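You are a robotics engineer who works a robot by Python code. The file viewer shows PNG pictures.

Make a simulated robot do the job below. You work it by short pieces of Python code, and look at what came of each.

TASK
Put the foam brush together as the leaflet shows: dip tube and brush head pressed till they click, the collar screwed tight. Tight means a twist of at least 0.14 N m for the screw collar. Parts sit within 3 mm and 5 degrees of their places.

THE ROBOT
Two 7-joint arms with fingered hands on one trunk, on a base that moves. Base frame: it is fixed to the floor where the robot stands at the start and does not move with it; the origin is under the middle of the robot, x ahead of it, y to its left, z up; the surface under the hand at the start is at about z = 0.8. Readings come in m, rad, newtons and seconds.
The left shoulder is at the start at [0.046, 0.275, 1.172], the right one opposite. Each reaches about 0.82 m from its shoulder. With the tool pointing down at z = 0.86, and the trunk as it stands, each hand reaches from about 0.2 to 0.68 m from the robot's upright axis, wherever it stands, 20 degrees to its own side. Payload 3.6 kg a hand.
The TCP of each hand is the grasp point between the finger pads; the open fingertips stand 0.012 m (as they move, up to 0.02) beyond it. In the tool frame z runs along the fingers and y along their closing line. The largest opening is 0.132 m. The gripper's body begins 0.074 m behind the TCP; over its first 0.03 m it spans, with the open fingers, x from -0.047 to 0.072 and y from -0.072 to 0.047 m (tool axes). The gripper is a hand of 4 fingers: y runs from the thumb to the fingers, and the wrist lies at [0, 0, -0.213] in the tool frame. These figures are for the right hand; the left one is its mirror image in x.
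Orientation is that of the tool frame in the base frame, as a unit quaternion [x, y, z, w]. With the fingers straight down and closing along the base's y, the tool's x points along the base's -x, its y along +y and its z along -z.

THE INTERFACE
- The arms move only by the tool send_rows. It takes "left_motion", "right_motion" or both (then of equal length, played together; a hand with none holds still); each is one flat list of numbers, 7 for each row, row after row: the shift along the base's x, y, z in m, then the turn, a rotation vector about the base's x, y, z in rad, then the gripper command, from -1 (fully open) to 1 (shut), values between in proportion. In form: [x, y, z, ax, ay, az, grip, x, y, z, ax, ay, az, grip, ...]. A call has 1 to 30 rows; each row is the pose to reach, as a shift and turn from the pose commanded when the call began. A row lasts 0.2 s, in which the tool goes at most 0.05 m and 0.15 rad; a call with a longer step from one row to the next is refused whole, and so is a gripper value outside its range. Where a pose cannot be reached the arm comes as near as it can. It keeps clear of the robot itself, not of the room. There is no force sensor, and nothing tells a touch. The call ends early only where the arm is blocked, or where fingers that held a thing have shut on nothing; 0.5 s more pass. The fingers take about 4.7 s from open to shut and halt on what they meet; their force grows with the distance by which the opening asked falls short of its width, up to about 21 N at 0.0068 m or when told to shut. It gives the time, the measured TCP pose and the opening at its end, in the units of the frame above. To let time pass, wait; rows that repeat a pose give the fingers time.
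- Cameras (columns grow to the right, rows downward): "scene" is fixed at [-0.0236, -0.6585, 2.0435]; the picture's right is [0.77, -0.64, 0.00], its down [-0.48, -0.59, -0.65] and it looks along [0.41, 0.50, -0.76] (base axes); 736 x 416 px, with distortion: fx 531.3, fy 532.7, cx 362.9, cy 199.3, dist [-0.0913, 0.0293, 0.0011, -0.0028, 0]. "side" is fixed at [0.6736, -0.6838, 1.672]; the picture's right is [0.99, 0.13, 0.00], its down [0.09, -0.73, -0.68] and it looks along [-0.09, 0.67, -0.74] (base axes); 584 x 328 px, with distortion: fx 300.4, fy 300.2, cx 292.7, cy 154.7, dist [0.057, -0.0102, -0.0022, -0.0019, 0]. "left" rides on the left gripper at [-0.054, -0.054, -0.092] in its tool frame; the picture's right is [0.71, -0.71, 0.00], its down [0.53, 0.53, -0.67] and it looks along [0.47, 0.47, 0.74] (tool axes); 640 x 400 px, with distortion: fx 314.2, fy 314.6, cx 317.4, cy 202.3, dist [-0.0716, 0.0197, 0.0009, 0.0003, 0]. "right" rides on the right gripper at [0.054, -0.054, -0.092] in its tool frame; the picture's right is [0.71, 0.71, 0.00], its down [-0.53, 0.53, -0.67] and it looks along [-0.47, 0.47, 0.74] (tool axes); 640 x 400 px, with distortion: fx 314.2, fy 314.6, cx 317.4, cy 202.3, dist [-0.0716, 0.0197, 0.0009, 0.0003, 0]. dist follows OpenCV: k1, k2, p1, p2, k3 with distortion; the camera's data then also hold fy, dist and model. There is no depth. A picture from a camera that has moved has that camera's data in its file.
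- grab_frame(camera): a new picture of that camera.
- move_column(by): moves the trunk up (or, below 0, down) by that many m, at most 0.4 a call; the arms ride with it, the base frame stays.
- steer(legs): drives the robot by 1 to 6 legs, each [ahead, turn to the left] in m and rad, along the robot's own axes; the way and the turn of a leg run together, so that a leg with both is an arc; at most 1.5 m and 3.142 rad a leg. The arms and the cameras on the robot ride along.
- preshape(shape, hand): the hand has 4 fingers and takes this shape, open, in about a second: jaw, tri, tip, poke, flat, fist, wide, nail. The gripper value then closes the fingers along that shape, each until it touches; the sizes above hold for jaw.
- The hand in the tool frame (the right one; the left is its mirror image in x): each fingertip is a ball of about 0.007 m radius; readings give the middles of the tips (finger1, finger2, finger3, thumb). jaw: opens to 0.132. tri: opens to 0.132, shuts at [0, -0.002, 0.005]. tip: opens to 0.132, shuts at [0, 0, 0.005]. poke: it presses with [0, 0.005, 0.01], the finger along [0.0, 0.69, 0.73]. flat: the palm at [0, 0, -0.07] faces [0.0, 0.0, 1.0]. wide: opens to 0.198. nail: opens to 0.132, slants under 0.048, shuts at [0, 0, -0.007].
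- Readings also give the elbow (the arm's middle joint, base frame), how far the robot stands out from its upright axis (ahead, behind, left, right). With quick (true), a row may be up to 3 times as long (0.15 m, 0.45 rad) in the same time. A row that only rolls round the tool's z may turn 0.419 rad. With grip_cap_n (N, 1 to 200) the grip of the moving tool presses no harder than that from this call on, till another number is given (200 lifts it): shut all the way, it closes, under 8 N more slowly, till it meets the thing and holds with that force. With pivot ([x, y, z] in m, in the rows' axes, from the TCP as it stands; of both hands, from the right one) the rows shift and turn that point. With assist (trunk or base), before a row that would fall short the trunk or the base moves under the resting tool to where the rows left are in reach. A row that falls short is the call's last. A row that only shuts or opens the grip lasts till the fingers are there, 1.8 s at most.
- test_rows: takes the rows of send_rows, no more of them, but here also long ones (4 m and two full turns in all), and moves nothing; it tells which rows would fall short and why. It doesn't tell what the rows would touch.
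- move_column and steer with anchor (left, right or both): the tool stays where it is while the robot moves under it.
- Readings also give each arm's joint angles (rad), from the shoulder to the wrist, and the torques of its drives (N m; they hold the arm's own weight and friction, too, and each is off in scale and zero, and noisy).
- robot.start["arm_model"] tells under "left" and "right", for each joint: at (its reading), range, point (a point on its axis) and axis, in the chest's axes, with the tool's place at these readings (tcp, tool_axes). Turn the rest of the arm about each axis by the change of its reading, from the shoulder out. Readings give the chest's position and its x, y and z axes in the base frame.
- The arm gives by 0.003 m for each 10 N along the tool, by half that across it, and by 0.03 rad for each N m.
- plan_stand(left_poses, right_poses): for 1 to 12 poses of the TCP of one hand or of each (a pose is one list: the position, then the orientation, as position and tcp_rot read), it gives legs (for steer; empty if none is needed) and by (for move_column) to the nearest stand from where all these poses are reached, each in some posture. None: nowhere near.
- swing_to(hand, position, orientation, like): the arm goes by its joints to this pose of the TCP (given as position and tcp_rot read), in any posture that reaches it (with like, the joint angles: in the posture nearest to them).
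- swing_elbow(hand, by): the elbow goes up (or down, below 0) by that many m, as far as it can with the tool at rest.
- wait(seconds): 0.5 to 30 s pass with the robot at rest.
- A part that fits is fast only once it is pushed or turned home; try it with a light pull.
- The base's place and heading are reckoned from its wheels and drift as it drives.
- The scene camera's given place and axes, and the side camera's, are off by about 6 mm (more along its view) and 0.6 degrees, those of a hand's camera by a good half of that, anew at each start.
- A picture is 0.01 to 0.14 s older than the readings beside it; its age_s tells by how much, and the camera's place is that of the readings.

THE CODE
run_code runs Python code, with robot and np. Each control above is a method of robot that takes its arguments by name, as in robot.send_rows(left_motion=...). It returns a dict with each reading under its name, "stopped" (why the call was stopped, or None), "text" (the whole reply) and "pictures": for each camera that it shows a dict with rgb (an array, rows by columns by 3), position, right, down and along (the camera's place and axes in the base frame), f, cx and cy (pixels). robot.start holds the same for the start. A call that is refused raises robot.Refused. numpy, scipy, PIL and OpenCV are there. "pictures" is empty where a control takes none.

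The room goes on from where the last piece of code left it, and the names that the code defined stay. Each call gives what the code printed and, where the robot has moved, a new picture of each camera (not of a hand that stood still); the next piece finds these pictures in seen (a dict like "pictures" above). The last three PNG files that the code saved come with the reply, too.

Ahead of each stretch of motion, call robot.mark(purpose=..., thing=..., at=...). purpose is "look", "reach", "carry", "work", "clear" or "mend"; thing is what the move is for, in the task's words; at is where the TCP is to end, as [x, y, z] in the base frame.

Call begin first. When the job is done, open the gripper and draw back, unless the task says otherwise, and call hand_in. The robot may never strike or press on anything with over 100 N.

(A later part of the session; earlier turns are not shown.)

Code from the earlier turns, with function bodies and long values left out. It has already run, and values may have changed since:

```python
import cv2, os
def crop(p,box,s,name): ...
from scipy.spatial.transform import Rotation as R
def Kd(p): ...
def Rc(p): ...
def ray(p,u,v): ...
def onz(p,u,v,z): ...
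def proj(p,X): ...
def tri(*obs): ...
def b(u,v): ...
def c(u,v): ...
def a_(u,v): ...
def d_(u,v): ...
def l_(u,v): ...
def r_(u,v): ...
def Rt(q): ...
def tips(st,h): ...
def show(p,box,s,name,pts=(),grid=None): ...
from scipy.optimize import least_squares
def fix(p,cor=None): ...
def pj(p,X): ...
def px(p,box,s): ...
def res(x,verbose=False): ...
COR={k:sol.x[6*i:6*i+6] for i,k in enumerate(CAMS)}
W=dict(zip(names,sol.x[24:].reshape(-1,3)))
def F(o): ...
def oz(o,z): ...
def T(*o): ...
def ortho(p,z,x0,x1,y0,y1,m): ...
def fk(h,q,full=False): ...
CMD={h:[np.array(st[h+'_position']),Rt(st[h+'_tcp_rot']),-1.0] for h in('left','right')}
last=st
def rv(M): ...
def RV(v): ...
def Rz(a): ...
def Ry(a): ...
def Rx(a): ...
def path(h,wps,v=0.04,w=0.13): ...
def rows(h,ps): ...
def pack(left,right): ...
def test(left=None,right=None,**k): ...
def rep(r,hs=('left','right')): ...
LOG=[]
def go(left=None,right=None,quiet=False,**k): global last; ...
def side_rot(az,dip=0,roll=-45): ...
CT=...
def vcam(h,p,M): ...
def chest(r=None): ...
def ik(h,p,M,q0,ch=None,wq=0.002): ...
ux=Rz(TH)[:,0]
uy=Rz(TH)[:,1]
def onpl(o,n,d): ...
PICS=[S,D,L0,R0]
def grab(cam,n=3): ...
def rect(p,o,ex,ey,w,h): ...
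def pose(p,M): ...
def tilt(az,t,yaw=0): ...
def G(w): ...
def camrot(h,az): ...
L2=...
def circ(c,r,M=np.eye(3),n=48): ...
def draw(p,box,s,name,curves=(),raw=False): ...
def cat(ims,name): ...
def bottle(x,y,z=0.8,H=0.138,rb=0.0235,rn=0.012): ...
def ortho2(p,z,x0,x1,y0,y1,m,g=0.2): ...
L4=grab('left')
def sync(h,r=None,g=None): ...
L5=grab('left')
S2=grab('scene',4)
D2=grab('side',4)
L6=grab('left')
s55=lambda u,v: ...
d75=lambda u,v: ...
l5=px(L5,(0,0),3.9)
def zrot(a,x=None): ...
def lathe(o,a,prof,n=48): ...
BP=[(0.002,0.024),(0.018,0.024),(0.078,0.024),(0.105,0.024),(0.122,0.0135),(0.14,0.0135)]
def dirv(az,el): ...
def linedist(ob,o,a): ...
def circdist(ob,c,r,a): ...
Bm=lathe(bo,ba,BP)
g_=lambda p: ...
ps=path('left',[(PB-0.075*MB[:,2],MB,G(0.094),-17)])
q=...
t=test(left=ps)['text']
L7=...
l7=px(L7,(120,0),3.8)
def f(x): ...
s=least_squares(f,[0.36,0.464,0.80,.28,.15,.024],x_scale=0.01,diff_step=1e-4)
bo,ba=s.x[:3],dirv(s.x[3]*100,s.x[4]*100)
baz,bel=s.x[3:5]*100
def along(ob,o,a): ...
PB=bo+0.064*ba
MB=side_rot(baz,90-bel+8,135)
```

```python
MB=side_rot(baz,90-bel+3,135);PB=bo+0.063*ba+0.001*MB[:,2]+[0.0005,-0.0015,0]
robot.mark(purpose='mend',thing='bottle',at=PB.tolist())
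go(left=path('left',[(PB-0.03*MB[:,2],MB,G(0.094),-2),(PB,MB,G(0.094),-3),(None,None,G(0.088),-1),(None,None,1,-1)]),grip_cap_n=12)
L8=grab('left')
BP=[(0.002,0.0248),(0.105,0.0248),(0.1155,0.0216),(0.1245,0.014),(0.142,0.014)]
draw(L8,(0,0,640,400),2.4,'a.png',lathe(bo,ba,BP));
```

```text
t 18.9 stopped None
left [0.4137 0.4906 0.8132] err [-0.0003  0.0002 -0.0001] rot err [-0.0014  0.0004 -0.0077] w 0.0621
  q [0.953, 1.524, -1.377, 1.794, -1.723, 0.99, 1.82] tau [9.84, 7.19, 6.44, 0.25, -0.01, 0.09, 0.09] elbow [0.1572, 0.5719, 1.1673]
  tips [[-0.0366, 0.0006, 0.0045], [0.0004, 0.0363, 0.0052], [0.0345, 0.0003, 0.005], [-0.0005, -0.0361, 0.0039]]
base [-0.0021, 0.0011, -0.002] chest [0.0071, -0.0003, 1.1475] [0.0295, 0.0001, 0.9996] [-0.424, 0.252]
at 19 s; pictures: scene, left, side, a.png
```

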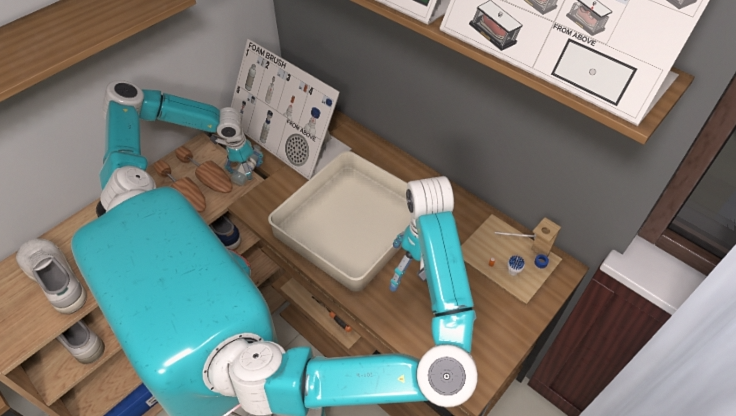

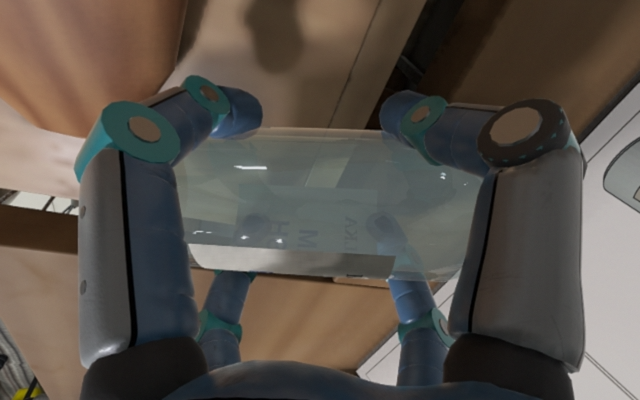

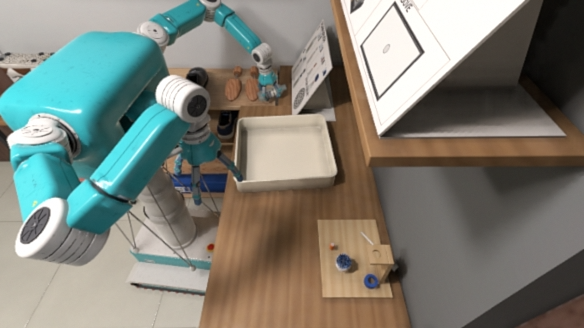

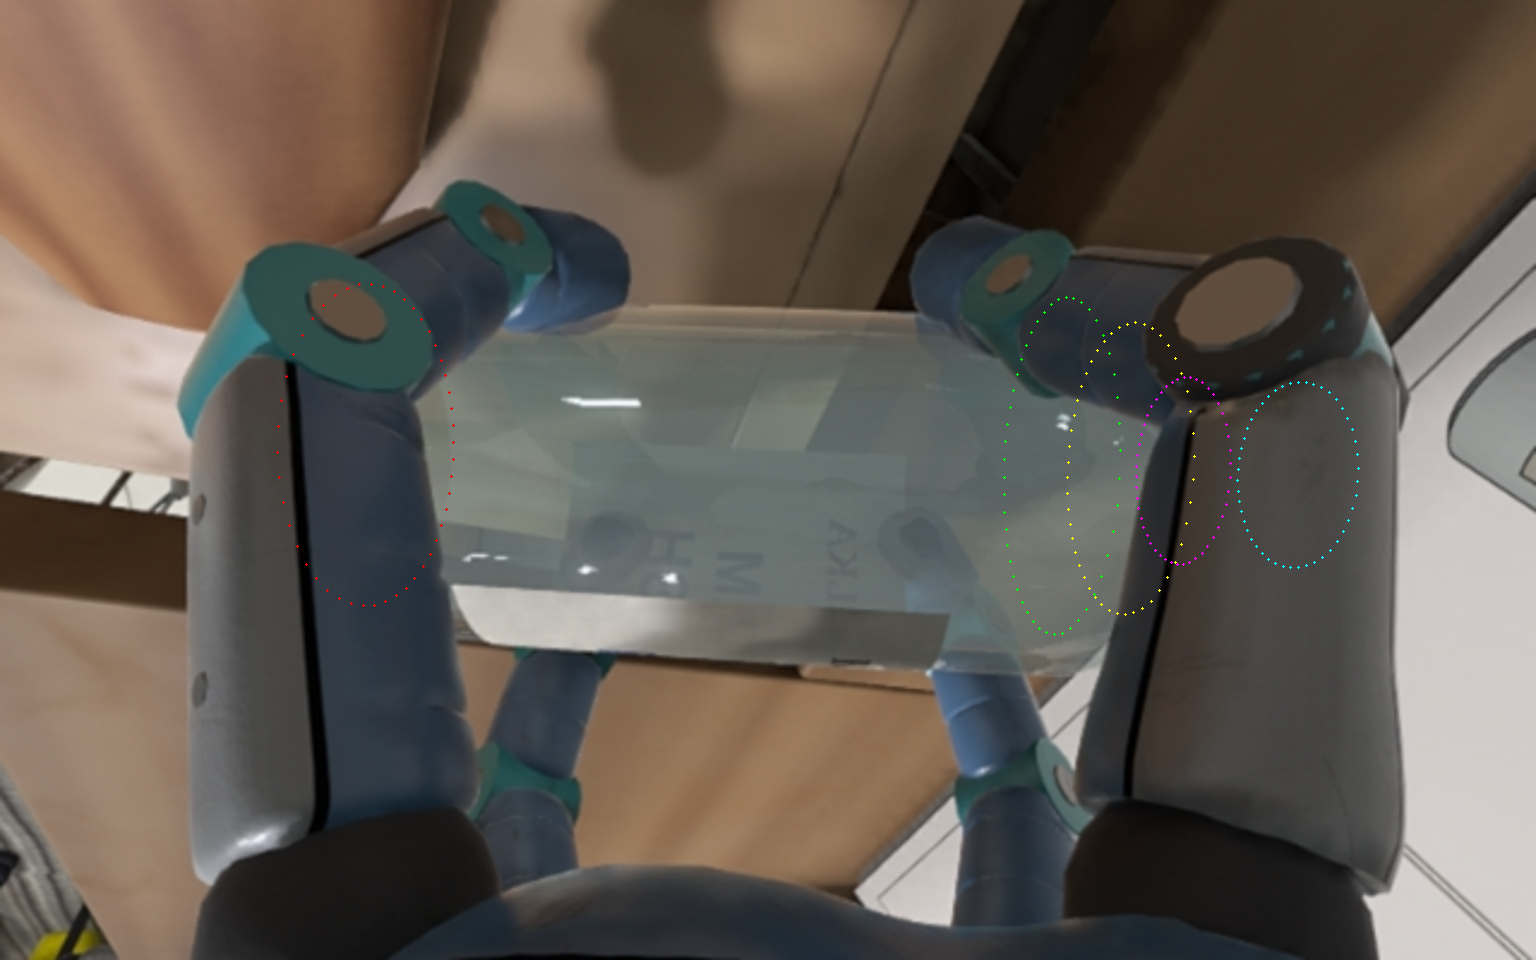

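```python
last=robot.wait(seconds=0.5);rep(last,['left'])
L9=grab('left')
cat([show(L8,(170,60,490,330),2.4,None),show(L9,(170,60,490,330),2.4,None)],'a.png')
```

```text
t 19.4 stopped None
left [0.4137 0.4905 0.8132] err [-0.0003  0.0001 -0.0001] rot err [-0.0014  0.0004 -0.0077] w 0.0621
  q [0.953, 1.524, -1.377, 1.794, -1.723, 0.99, 1.82] tau [9.8, 7.44, 6.37, 0.2, 0.01, 0.1, 0.09] elbow [0.1572, 0.5719, 1.1673]
  tips [[-0.0366, 0.0006, 0.0045], [0.0004, 0.0363, 0.0052], [0.0345, 0.0003, 0.005], [-0.0005, -0.0361, 0.0039]]
base [-0.0021, 0.0011, -0.002] chest [0.0071, -0.0003, 1.1475] [0.0295, 0.0001, 0.9996] [-0.424, 0.252]
at 19 s; pictures: scene, side, a.png
```

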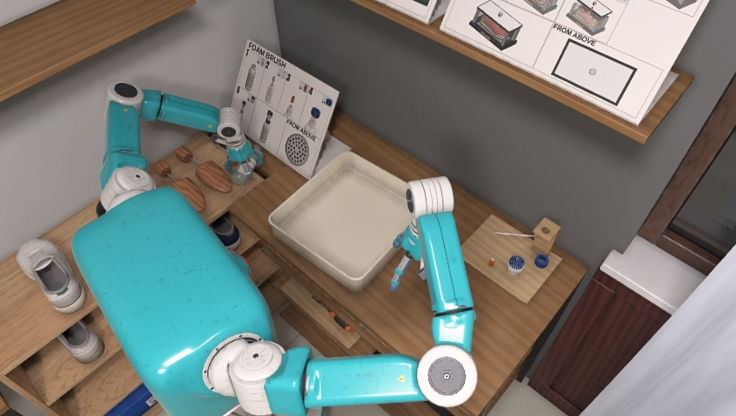

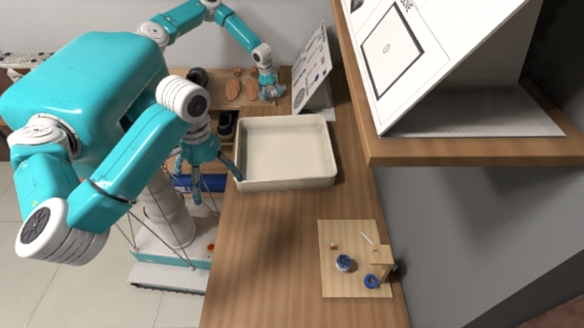

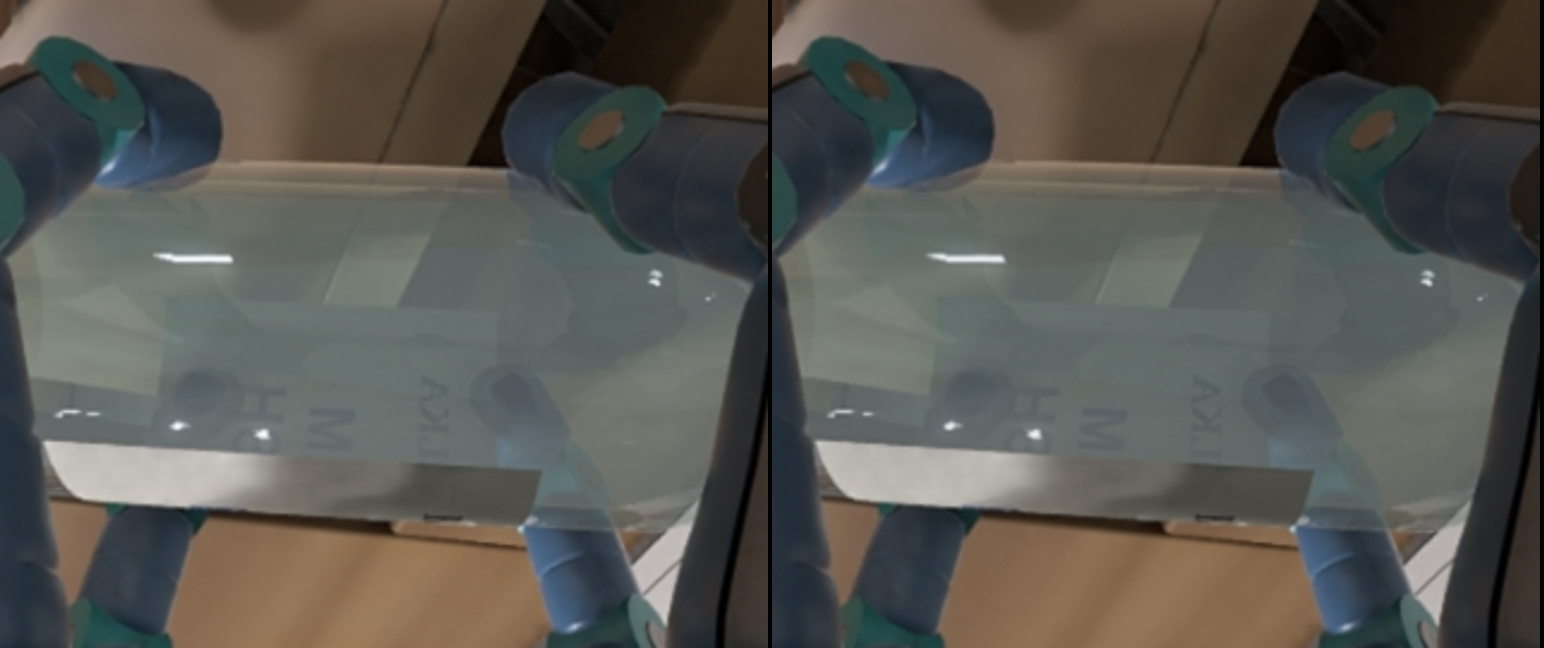

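```python
robot.mark(purpose='carry',thing='bottle',at=[0.531,-0.259,0.864])
go(left=path('left',[(CMD['left'][0]+[0,0,0.024],None,1,-3)]))
L10=grab('left')
g_=lambda p:cv2.cvtColor(p['rgb'][120:290,180:450],cv2.COLOR_RGB2GRAY).astype(np.float32)
print('shift',cv2.phaseCorrelate(g_(L9),g_(L10)))
show(L10,(160,70,500,310),4.5,'a.png');
```

```text
t 20.5 stopped None
left [0.4134 0.4913 0.8359] err [-0.0006  0.0009 -0.0014] rot err [-0.0017 -0.0016 -0.0078] w 0.0621
  q [0.981, 1.564, -1.353, 1.827, -1.688, 1.035, 1.808] tau [10.15, 7.56, 6.78, 0.38, 0.06, 0.17, 0.1] elbow [0.1491, 0.5749, 1.1805]
  tips [[-0.0366, 0.0006, 0.0045], [0.0004, 0.0363, 0.0052], [0.0345, 0.0003, 0.005], [-0.0005, -0.0361, 0.0039]]
base [-0.0021, 0.0011, -0.002] chest [0.0071, -0.0003, 1.1475] [0.0295, 0.0001, 0.9996] [-0.424, 0.252]
shift ((0.033470115209752294, -0.07411343896819744), 0.686064859084141)
at 20 s; pictures: scene, left, side, a.png
```

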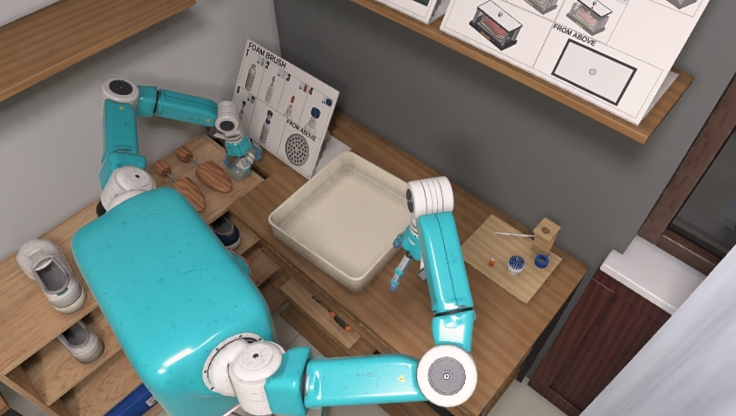

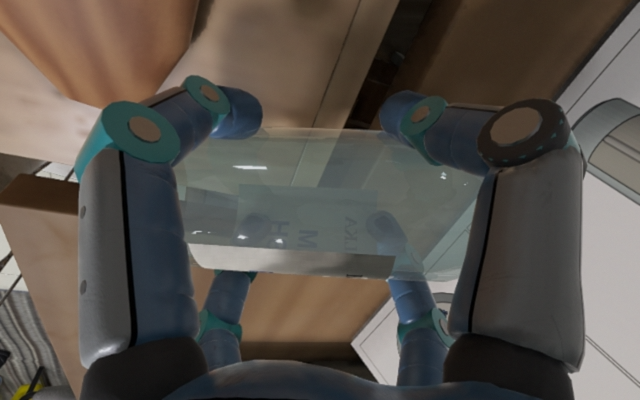

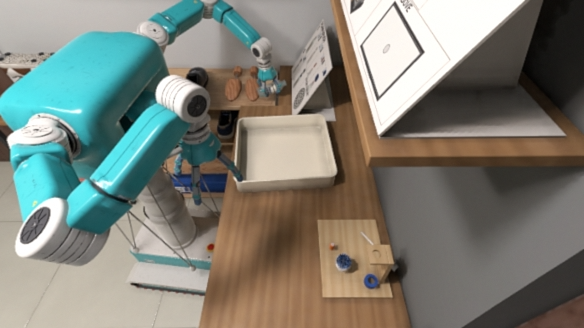

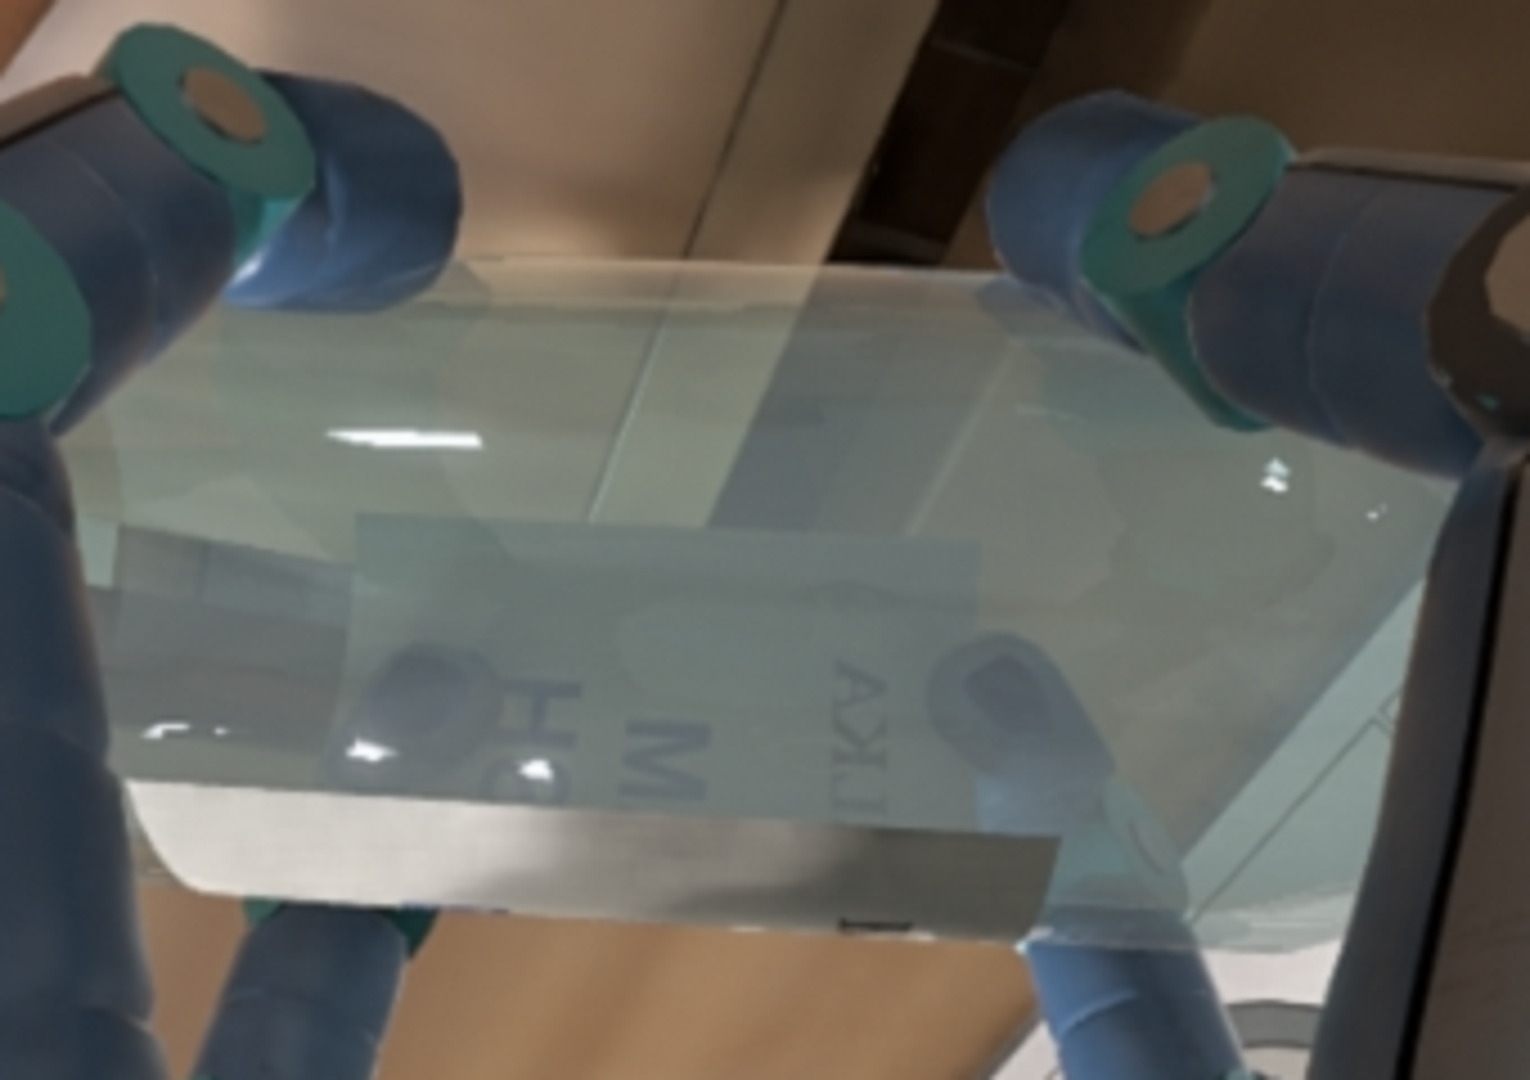

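```python
l10=px(L10,(160,70),4.5)
def oncyl(ob,o,a,r,far=False):
    c0,d=ray(*F(ob));Pm=np.eye(3)-np.outer(a,a);u=Pm@(c0-o);v=Pm@d
    A,B,C=v@v,2*u@v,u@u-r*r;t=(-B+(1 if far else -1)*np.sqrt(max(B*B-4*A*C,0)))/(2*A);return c0+t*d
s0=(oncyl(l7(415,424),bo,ba,.025)-bo)@ba;s1=(oncyl(l7(882,421),bo,ba,.025)-bo)@ba;print('label',s0,s1)
def f(x):
    o=x[:3];a=dirv(x[3]*100,x[4]*100)
    r=[(linedist(ob,o,a)-rr)/0.0002 for ob,rr in ((l10(460,256),.0248),(l10(1000,271),.0248),(l10(1280,951),.0248),(l10(215,894),.025),(l10(1010,941),.025))]
    Q=[oncyl(l10(126,780),o,a,.025),oncyl(l10(1062,835),o,a,.025),oncyl(l10(357,514),o,a,.025,1),oncyl(l10(979,541),o,a,.025,1)]
    r+=[((q-o)@a-s_)/0.0004 for q,s_ in zip(Q,(s0,s1,s0,s1))]
    return r
s=least_squares(f,[*(bo+[0,0,.027]),.276,.11],x_scale=0.01,diff_step=1e-4);print(s.x,np.round(s.fun,1))
pl,Ml=np.array(last['left_position']),Rt(last['left_tcp_rot'])
bo_t=Ml.T@(s.x[:3]-pl);ba_t=Ml.T@dirv(s.x[3]*100,s.x[4]*100);print(bo_t,ba_t,'s of tcp',-bo_t@ba_t,'offset',bo_t-ba_t*(bo_t@ba_t))
def align(M,a_t,to=(0,0,1)):
    a=M@a_t;c_=np.cross(a,to);n=np.linalg.norm(c_);return M if n<1e-9 else RV(c_/n*np.arctan2(n,a@np.array(to)))@M
def nl(n,l,z): return n*ux+l*uy+[0,0,z]
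def inrob(p,M,stance):
    "the pose, as it would be in the present stance if the robot stood at stance"
    x,y,h=last['robot x, y, heading'];Q=Rz(np.degrees(h)-stance[2]);return Q@(np.array(p)-[stance[0],stance[1],0])+[x,y,0],Q@M
PLACE=nl(0.49,-0.33,0.8)
for hd in (-45,-60):
    MP=align(side_rot(-25,0,135),ba_t);PP=PLACE-MP@bo_t
    pc,Mc=inrob(PP,MP,(-0.002,0.001,hd));print(pc,Mc[:,2])
    ps=path('left',[([0.425,0.47,0.92],side_rot(27,72,135),1),(pc+[0,0,0.11],Mc,1),(pc,Mc,1)])
    q=np.array(last['left_joint angles'])
    for i,(p,M,g) in enumerate(ps):
        q,e,pp=ik('left',p,M,q)
        if i%3==0 or i==len(ps)-1: print(q.round(2),round(e,4),'elbow',pp[3],'wrist',pp[5])
    print(len(ps),test(left=ps)['text'])
```

```text
label 0.02409126571590781 0.08483242179472092
[0.36   0.4642 0.8301 0.2814 0.1148] [ 0.7  0.5  0.3  0.7  0.4  0.9 -0.4  1.3 -1.8]
[-0.0427  0.0424 -0.0015] [ 0.6929 -0.7168 -0.0782] s of tcp 0.0598260835201226 offset [-0.0012 -0.0005 -0.0062]
[0.5655 0.1935 0.8598] [ 0.9373  0.3397 -0.0782]
[ 1.02  1.6  -1.33  1.9  -1.74  1.06  1.88] 0.0 elbow [0.1416 0.5751 1.1909] wrist [0.3828 0.4656 1.0741]
[ 1.09  1.63 -1.26  2.14 -2.    1.14  2.17] 0.0 elbow [0.1408 0.5736 1.2048] wrist [0.3588 0.4038 1.1183]
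[ 1.11  1.35 -1.27  2.27 -2.52  1.42  2.54] 0.0 elbow [0.2082 0.5461 1.1602] wrist [0.343  0.2997 1.0905]
[ 1.44  1.   -1.73  2.18 -2.85  1.65  2.89] 0.0001 elbow [0.3005 0.4604 1.1732] wrist [0.3437 0.2049 1.044 ]
[ 1.61  0.6  -1.92  1.88 -2.85  1.82  2.99] 0.0234 elbow [0.3537 0.3376 1.1807] wrist [0.3745 0.1061 1.0082]
[ 1.44  0.42 -1.98  1.59 -2.85  1.75  2.99] 0.0485 elbow [0.3536 0.302  1.1077] wrist [0.3878 0.0892 0.9145]
16 left hand would fall short: row 12, 13, 14, 15, 16 (row 12: joint 5, 7 at its end (1 is at the shoulder); short by 0.03 m and 0.122 rad; another posture of the arm reaches the last pose; with assist the robot looks for a place from which the rows are in reach)
left fingertips at the last pose, as now bent (base frame): [[0.559, 0.219, 0.834], [0.577, 0.171, 0.832], [0.58, 0.173, 0.883], [0.563, 0.22, 0.884]]
[0.4963 0.3338 0.8598] [ 0.8174  0.5707 -0.0782]
[ 1.02  1.6  -1.33  1.9  -1.74  1.06  1.88] 0.0 elbow [0.1416 0.5751 1.1909] wrist [0.3828 0.4656 1.0741]
[ 1.08  1.66 -1.27  2.14 -2.    1.14  2.17] 0.0 elbow [0.132  0.5756 1.2091] wrist [0.3541 0.4136 1.1184]
[ 1.05  1.5  -1.27  2.32 -2.51  1.4   2.57] 0.0 elbow [0.1702 0.5653 1.1778] wrist [0.3252 0.337  1.0905]
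[ 1.42  1.23 -1.82  2.32 -2.85  1.71  2.97] 0.0001 elbow [0.2536 0.5108 1.1911] wrist [0.3133 0.2687 1.0441]
[ 1.49  0.94 -1.87  2.16 -2.85  2.    2.99] 0.0343 elbow [0.3119 0.443  1.1786] wrist [0.3407 0.2012 1.0221]
[ 1.3   0.75 -1.88  1.87 -2.85  1.96  2.99] 0.0627 elbow [0.325  0.408  1.1043] wrist [0.3606 0.1814 0.9277]
16 left hand would fall short: row 11, 12, 13, 14, 15, 16 (row 11: joint 5, 7 at its end (1 is at the shoulder); short by 0.006 m and 0.07 rad; another posture of the arm reaches the last pose; with assist the robot looks for a place from which the rows are in reach)
left fingertips at the last pose, as now bent (base frame): [[0.483, 0.357, 0.834], [0.513, 0.315, 0.832], [0.516, 0.318, 0.883], [0.487, 0.359, 0.884]]
at 20 s; pictures: scene, side
```

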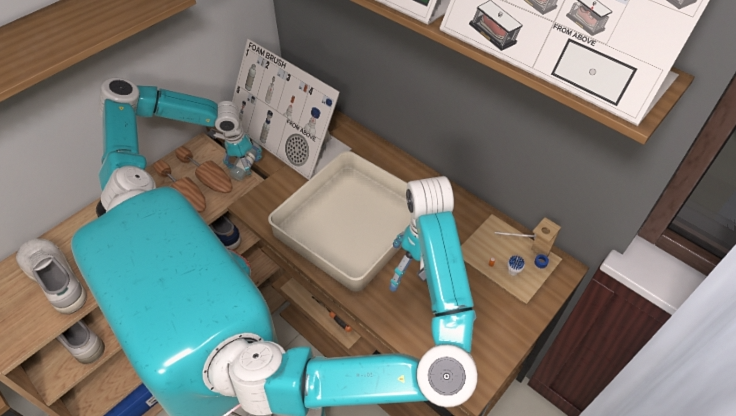

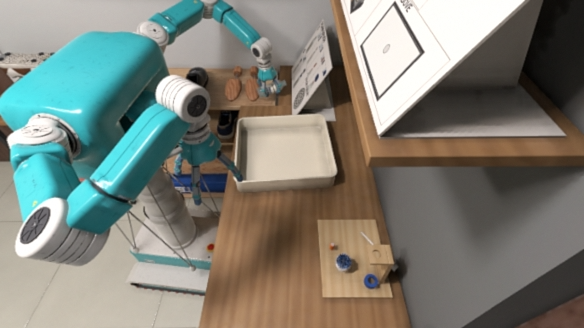

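```python
def jpath(h,q0,q1,n,g,end=None,start=None):
    c0,Cm=chest();out=[]
    fw=lambda q:(lambda a,B:(c0+Cm@a,R.from_matrix(Cm@B).as_matrix()))(*fk(h,q))
    for i in range(1,n+1):
        p,M=fw(q0+(q1-q0)*i/n);out.append((p,M,g))
    if end is not None: out[-1]=(np.array(end[0]),end[1],g)
    return out
pc,Mc=inrob(PP,MP,(-0.002,0.001,-45));pc=pc+[0,0,0.11]
up=([0.425,0.46,0.93],side_rot(22,72,135),1)
qa=ik('left',up[0],up[1],np.array(last['left_joint angles']))[0]
for guess in ([0.7,0.9,-1.0,1.9,-0.2,-1.1,-0.5],[0.3,0.5,-0.7,1.9,-0.5,-1.0,-0.5]):
    qb,e,pp=ik('left',pc,Mc,np.array(guess));print(qa.round(2),qb.round(2),e,pp[3])
    wp=jpath('left',qa,qb,8,1,(pc,Mc))
    for p,M,g in wp: print(p,M[:,2],'neck',p+M@(bo_t+.142*ba_t),'base',p+M@bo_t)
    ps=path('left',[up]+wp);print(len(ps),test(left=ps[:30])['text'])
```

```text
[ 1.1   1.69 -1.26  2.07 -1.79  1.12  1.92] [ 0.89  0.6  -1.16  1.89 -0.48 -1.71 -0.82] 2.3259575970975194e-05 [0.2825 0.3983 0.9929]
[0.4624 0.3375 0.9216] [ 0.3841 -0.3071 -0.8707] neck [0.5327 0.3501 0.9627] base [0.4064 0.3336 0.9   ]
[0.4886 0.2321 0.949 ] [ 0.4514 -0.636  -0.6259] neck [0.5489 0.24   1.0046] base [0.44   0.2348 0.9136]
[0.5128 0.1603 0.9967] [ 0.5316 -0.7948 -0.2927] neck [0.5545 0.1789 1.0653] base [0.4775 0.1566 0.9481]
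[0.54   0.1277 1.0432] [ 0.6487 -0.7606  0.025 ] neck [0.5584 0.1624 1.1156] base [0.5208 0.1116 0.9885]
[0.5683 0.1284 1.0687] [ 0.7934 -0.563   0.2312] neck [0.5627 0.1716 1.1386] base [0.5652 0.1041 1.0137]
[0.5893 0.1491 1.0621] [ 0.9248 -0.2671  0.2709] neck [0.566  0.1865 1.1318] base [0.5972 0.1263 1.007 ]
[0.5914 0.1748 1.0248] [0.9876 0.0532 0.1479] neck [0.5661 0.1948 1.1006] base [0.5992 0.1615 0.9666]
[0.5655 0.1935 0.9698] [ 0.9373  0.3397 -0.0782] neck [0.5592 0.1925 1.052 ] base [0.5592 0.1925 0.91  ]
33 every row is in reach
left fingertips at the last pose, as now bent (base frame): [[0.589, 0.202, 0.981], [0.595, 0.151, 0.989], [0.59, 0.161, 1.039], [0.584, 0.21, 1.031]]
[ 1.1   1.69 -1.26  2.07 -1.79  1.12  1.92] [ 0.62  0.42 -0.83  1.88 -0.71 -1.51 -1.12] 2.4497151865014568e-05 [0.2288 0.3668 0.9185]
[0.4633 0.3333 0.9179] [ 0.3806 -0.3014 -0.8743] neck [0.5335 0.341  0.9603] base [0.4074 0.3329 0.8954]
[0.4858 0.2206 0.9418] [ 0.4323 -0.6429 -0.6323] neck [0.5431 0.2205 1.001 ] base [0.4398 0.2292 0.904 ]
[0.5038 0.141  0.9905] [ 0.491  -0.8233 -0.2849] neck [0.5388 0.1517 1.0643] base [0.4741 0.1433 0.9382]
[0.5253 0.1037 1.0434] [ 0.5917 -0.8033  0.0671] neck [0.5342 0.1324 1.1202] base [0.5139 0.0925 0.9854]
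[0.5515 0.1059 1.0781] [ 0.7354 -0.6007  0.3136] neck [0.5351 0.1441 1.1493] base [0.557  0.0858 1.0217]
[0.5753 0.134  1.0778] [ 0.8836 -0.282   0.3738] neck [0.5422 0.1659 1.1462] base [0.5909 0.1155 1.0227]
[0.5841 0.1692 1.0382] [0.9721 0.0604 0.2268] neck [0.5527 0.1843 1.1129] base [0.5966 0.1595 0.9802]
[0.5655 0.1935 0.9698] [ 0.9373  0.3397 -0.0782] neck [0.5592 0.1925 1.052 ] base [0.5592 0.1925 0.91  ]
34 every row is in reach
left fingertips at the last pose, as now bent (base frame): [[0.593, 0.191, 1.009], [0.595, 0.14, 1.018], [0.584, 0.15, 1.066], [0.581, 0.2, 1.058]]
at 20 s; pictures: scene, side
```

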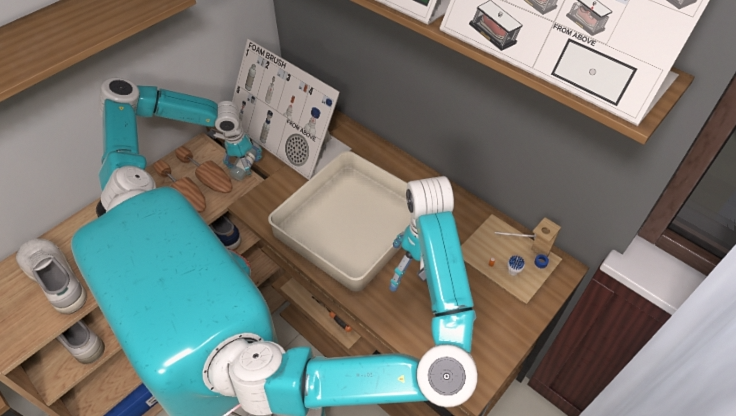

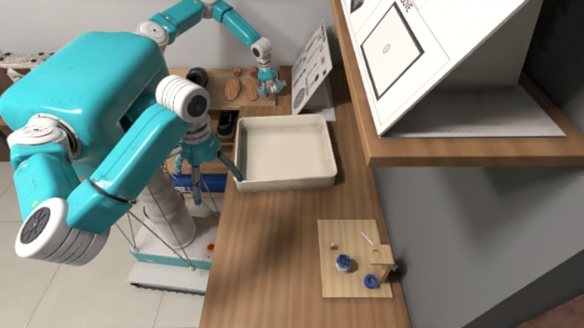

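```python
HD1=-38
pc,Mc=inrob(PP,MP,(-0.002,0.001,HD1));print(pc,Mc[:,2])
for az in (-15,-22,-29,-36,-43):
  for dip in (18,28):
    wps=[([0.425,0.46,0.92],side_rot(10,62,135),1),([0.50,0.34,0.985],side_rot(az,dip,135),1),(pc+[0,0,.11],Mc,1)]
    ps=path('left',wps+[(pc,Mc,1)]);print(az,dip,len(ps),test(left=ps)['text'].split('\n')[0][:170])
```

```text
[0.5847 0.1229 0.8598] [ 0.9717  0.223  -0.0782]
-15 18 20 left hand would fall short: row 13, 14, 15, 16, 17, 18, 19, 20 (row 13: joint 5 at its end (1 is at the shoulder); short by 0.019 m and 0.052 rad; another posture of the 
-15 28 19 left hand would fall short: row 12, 13, 14, 15, 16, 17, 18, 19 (row 12: joint 5 at its end (1 is at the shoulder); short by 0.023 m and 0.07 rad; another posture of the a
-22 18 21 left hand would fall short: row 15, 16, 17, 18, 19, 20, 21 (row 15: the arm would meet the robot's body; short by 0.037 m and 0.105 rad; another posture of the arm reache
-22 28 20 left hand would fall short: row 13, 14, 15, 16, 17, 18, 19, 20 (row 13: joint 5 at its end (1 is at the shoulder); short by 0.006 m and 0.017 rad; another posture of the 
-29 18 21 left hand would fall short: row 15, 16, 17, 18, 19, 20, 21 (row 15: joint 5 at its end (1 is at the shoulder); short by 0.02 m and 0.07 rad; another posture of the arm re
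-29 28 21 left hand would fall short: row 14, 15, 16, 17, 18, 19, 20, 21 (row 14: joint 5 at its end (1 is at the shoulder); short by 0.01 m and 0.035 rad; another posture of the a
-36 18 23 left hand would fall short: row 17, 18, 19, 20, 21, 22, 23 (row 17: joint 5 at its end (1 is at the shoulder); short by 0.022 m and 0.087 rad; another posture of the arm 
-36 28 23 left hand would fall short: row 16, 17, 18, 19, 20, 21, 22, 23 (row 16: joint 5 at its end (1 is at the shoulder); short by 0.012 m and 0.052 rad; another posture of the 
-43 18 25 every row is in reach
-43 28 25 every row is in reach
at 20 s; pictures: scene, side
```

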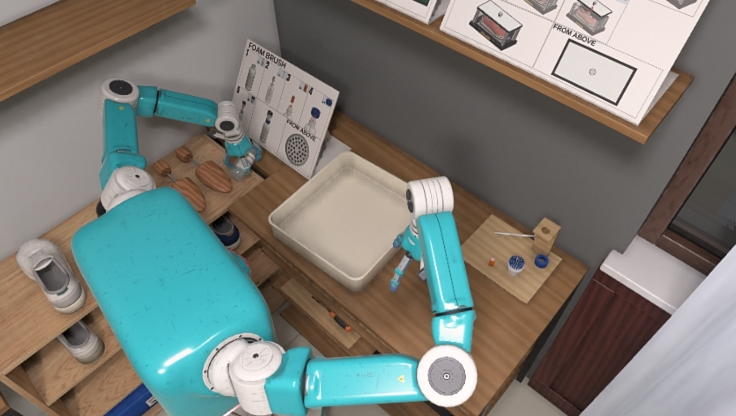

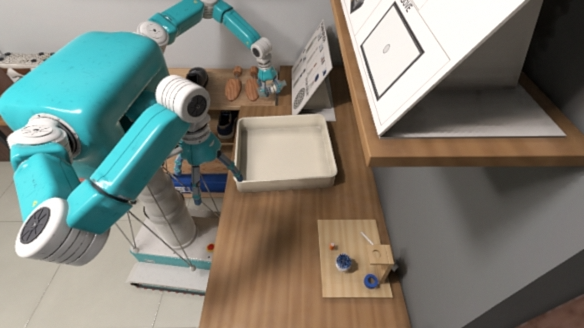

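```python
wps=[([0.425,0.46,0.92],side_rot(10,62,135),1),([0.50,0.34,0.985],side_rot(-45,22,135),1),(pc+[0,0,.11],Mc,1)]
t=test(left=path('left',wps+[(pc,Mc,1)]))['text'];print(t)
if t.startswith('every'):
    robot.mark(purpose='carry',thing='bottle',at=PP.tolist())
    go(left=path('left',wps));L11=grab('left');print('shift',cv2.phaseCorrelate(g_(L10),g_(L11)))
    R1=grab('right');S3=grab('scene');D3=grab('side')
    def held(h='left'):
        p,M=np.array(last[h+'_position']),Rt(last[h+'_tcp_rot']);return p+M@bo_t,M@ba_t
    Bm=lathe(*held(),BP)
    def around(p,X,hw,hh):
        u,v=pj(fix(p),X)[0];return (int(u-hw),int(v-hh),int(u+hw),int(v+hh))
    X=CMD['left'][0];cat([draw(R1,around(R1,X,60,70),4,None,Bm),draw(S3,around(S3,X,28,32),9,None,Bm),draw(D3,around(D3,X,25,28),10,None,Bm)],'a.png')
```

```text
every row is in reach
left fingertips at the last pose, as now bent (base frame): [[0.581, 0.149, 0.834], [0.593, 0.099, 0.832], [0.597, 0.101, 0.883], [0.585, 0.149, 0.884]]
t 26.4 stopped None
left [0.584  0.1249 0.9686] err [-0.0007  0.002  -0.0012] rot err [-0.0002  0.0067 -0.0002] w 0.0618
  q [1.157, 0.529, -1.417, 1.773, -0.283, -1.702, -0.62] tau [15.68, 3.5, 7.25, 2.24, -0.48, 0.05, 0.04] elbow [0.3285, 0.3534, 1.0491]
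  tips [[-0.0374, -0.0002, 0.0049], [0.0004, 0.0363, 0.0052], [0.0351, -0.0003, 0.0039], [-0.0002, -0.037, 0.0052]]
base [-0.0021, 0.0011, -0.002] chest [0.0071, -0.0002, 1.1475] [0.0295, 0.0002, 0.9996] [-0.424, 0.252]
shift ((-0.2518242626681513, -0.5471784833342639), 0.22356072461163556)
at 26 s; pictures: scene, left, side, a.png
```

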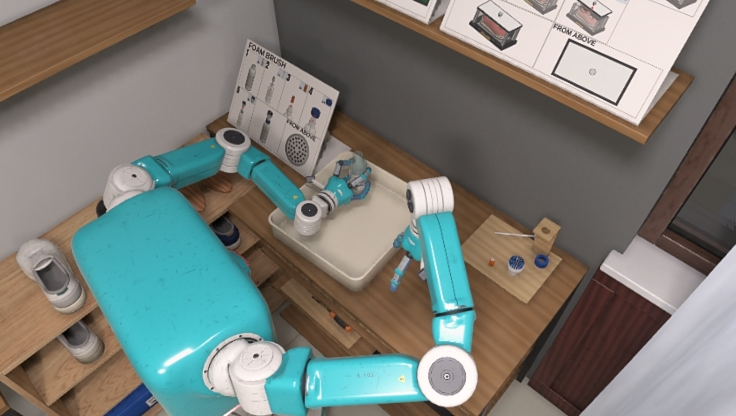

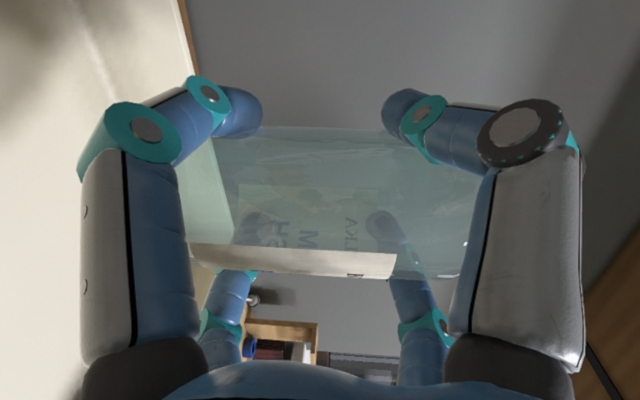

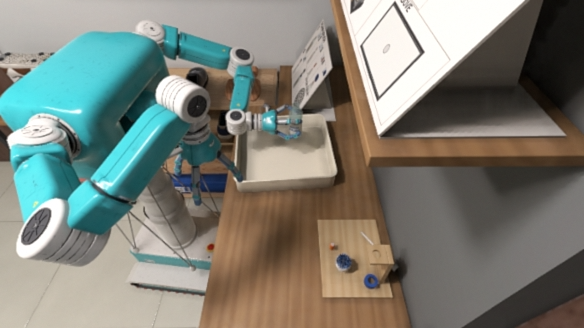

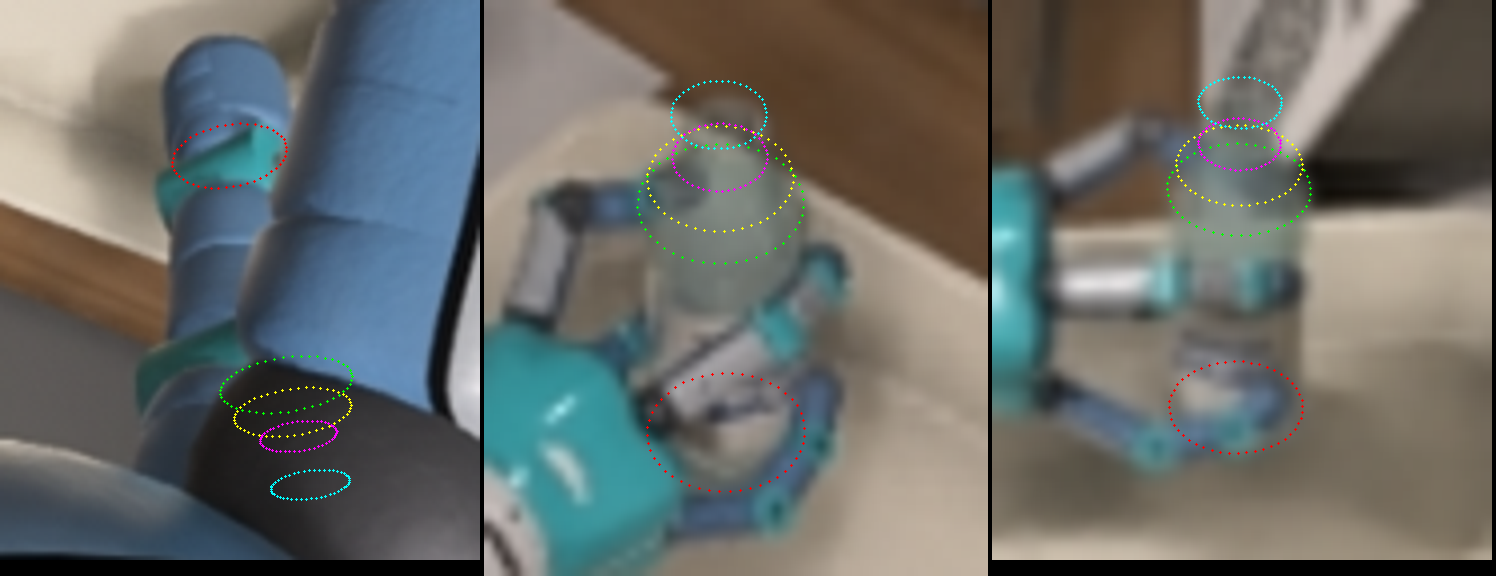

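```python
def steer(legs,**k):
    global last
    x0,y0,h0=last['robot x, y, heading']
    r=robot.steer(legs=legs,**k);last=r;LOG.append(r)
    x1,y1,h1=r['robot x, y, heading'];Q=RV([0,0,h1-h0])
    for h in CMD:
        if k.get('anchor') not in (h,'both'): CMD[h][0]=Q@(CMD[h][0]-[x0,y0,0])+[x1,y1,0];CMD[h][1]=Q@CMD[h][1]
    if r['stopped']: print(r['text'])
    rep(r);return r
robot.mark(purpose='carry',thing='bottle',at=PP.tolist())
steer([[0.0,float(np.radians(HD1))]])
R2=grab('right');L12=grab('left')
```

```text
t 29.3 stopped None
left [ 0.5546 -0.2417  0.9688] err [-0.0029 -0.0037 -0.001 ] rot err [ 0.0051  0.0027 -0.0072] w 0.0618
  q [1.157, 0.527, -1.417, 1.772, -0.283, -1.696, -0.62] tau [15.03, 3.34, 6.78, 1.89, -0.53, -0.05, 0.07] elbow [0.4972, 0.0995, 1.0486]
  tips [[-0.0374, -0.0002, 0.0049], [0.0004, 0.0363, 0.0052], [0.0351, -0.0003, 0.0039], [-0.0002, -0.037, 0.0052]]
right [ 0.1818 -0.4529  1.134 ] err [-0.0059 -0.0026  0.001 ] rot err [-0.0022  0.0016 -0.0076] w 0.132
  q [1.454, 1.131, -0.768, 1.803, -1.314, 2.014, 2.639] tau [12.79, 3.09, 5.37, -0.42, -0.05, 0.0, -0.04] elbow [-0.068, -0.5269, 1.2192]
  tips [[0.072, 0.0003, 0.0047], [-0.0003, 0.0716, 0.0056], [-0.072, -0.0005, 0.0049], [-0.0004, -0.0727, 0.0046]]
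base [0.0206, 0.0283, -0.667] chest [0.0252, 0.0206, 1.1484] [0.0232, -0.0184, 0.9996] [-0.425, 0.251]
at 29 s; pictures: scene, right, left, side
```

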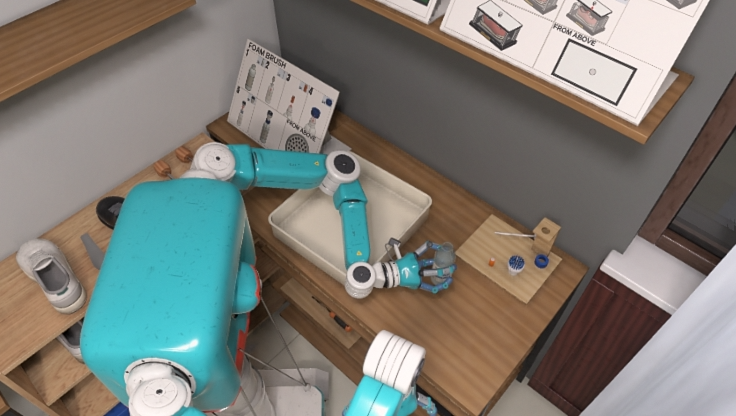

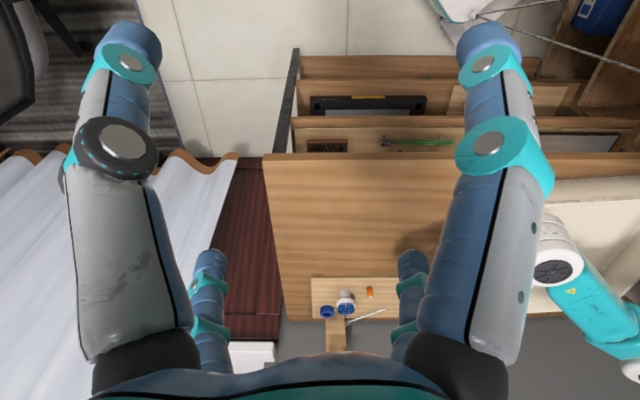

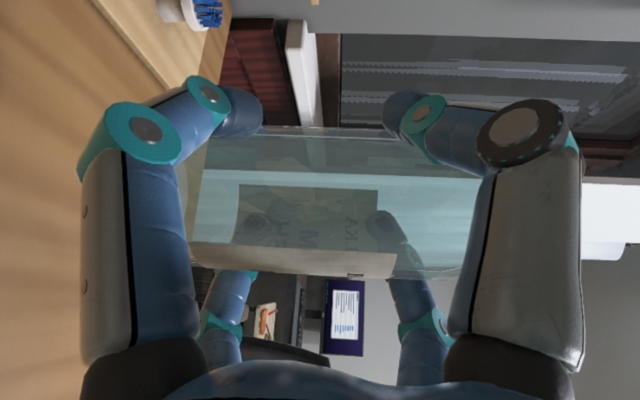

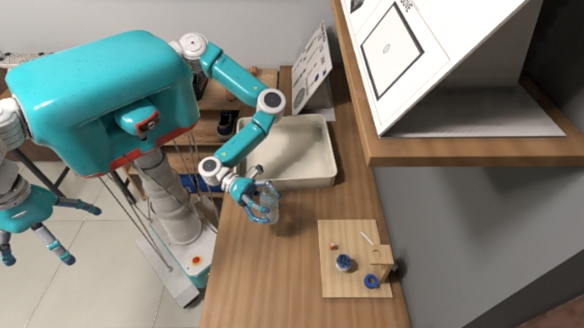

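```python
sync('left');sync('right')
STN={0:np.zeros(3),1:np.zeros(3)};CUR=1
for p in PICS: p['stn']=0
R2['stn']=L12['stn']=1
_grab=grab
def grab(cam,n=3):
    p=_grab(cam,n);p['stn']=CUR;return p
def fix(p,cor=None,stn=None):
    c_=(cor or COR)[p['cam']]
    M=R.from_matrix(Rc(p)).as_matrix(); M2=M@RV(c_[:3]);o=np.array(p['position'])+M@c_[3:]
    if p['cam'] in('left','right'):
        s_=(stn or STN)[p.get('stn',0)];Q=RV([0,0,s_[2]]);o=Q@o+[s_[0],s_[1],0];M2=Q@M2
    q=dict(p); q['position']=o; q['right'],q['down'],q['along']=M2.T
    return q
draw(R2,(290,260,410,360),9,'a.png',[[W[n] for n in W]]);draw(R2,(200,0,640,200),3.5,'b.png',[[W[n] for n in W]])
S4=grab('scene');D4=grab('side');show(D4,(100,180,260,328),6,'c.png');
```

```text
at 29 s; pictures: a.png, b.png, c.png
```

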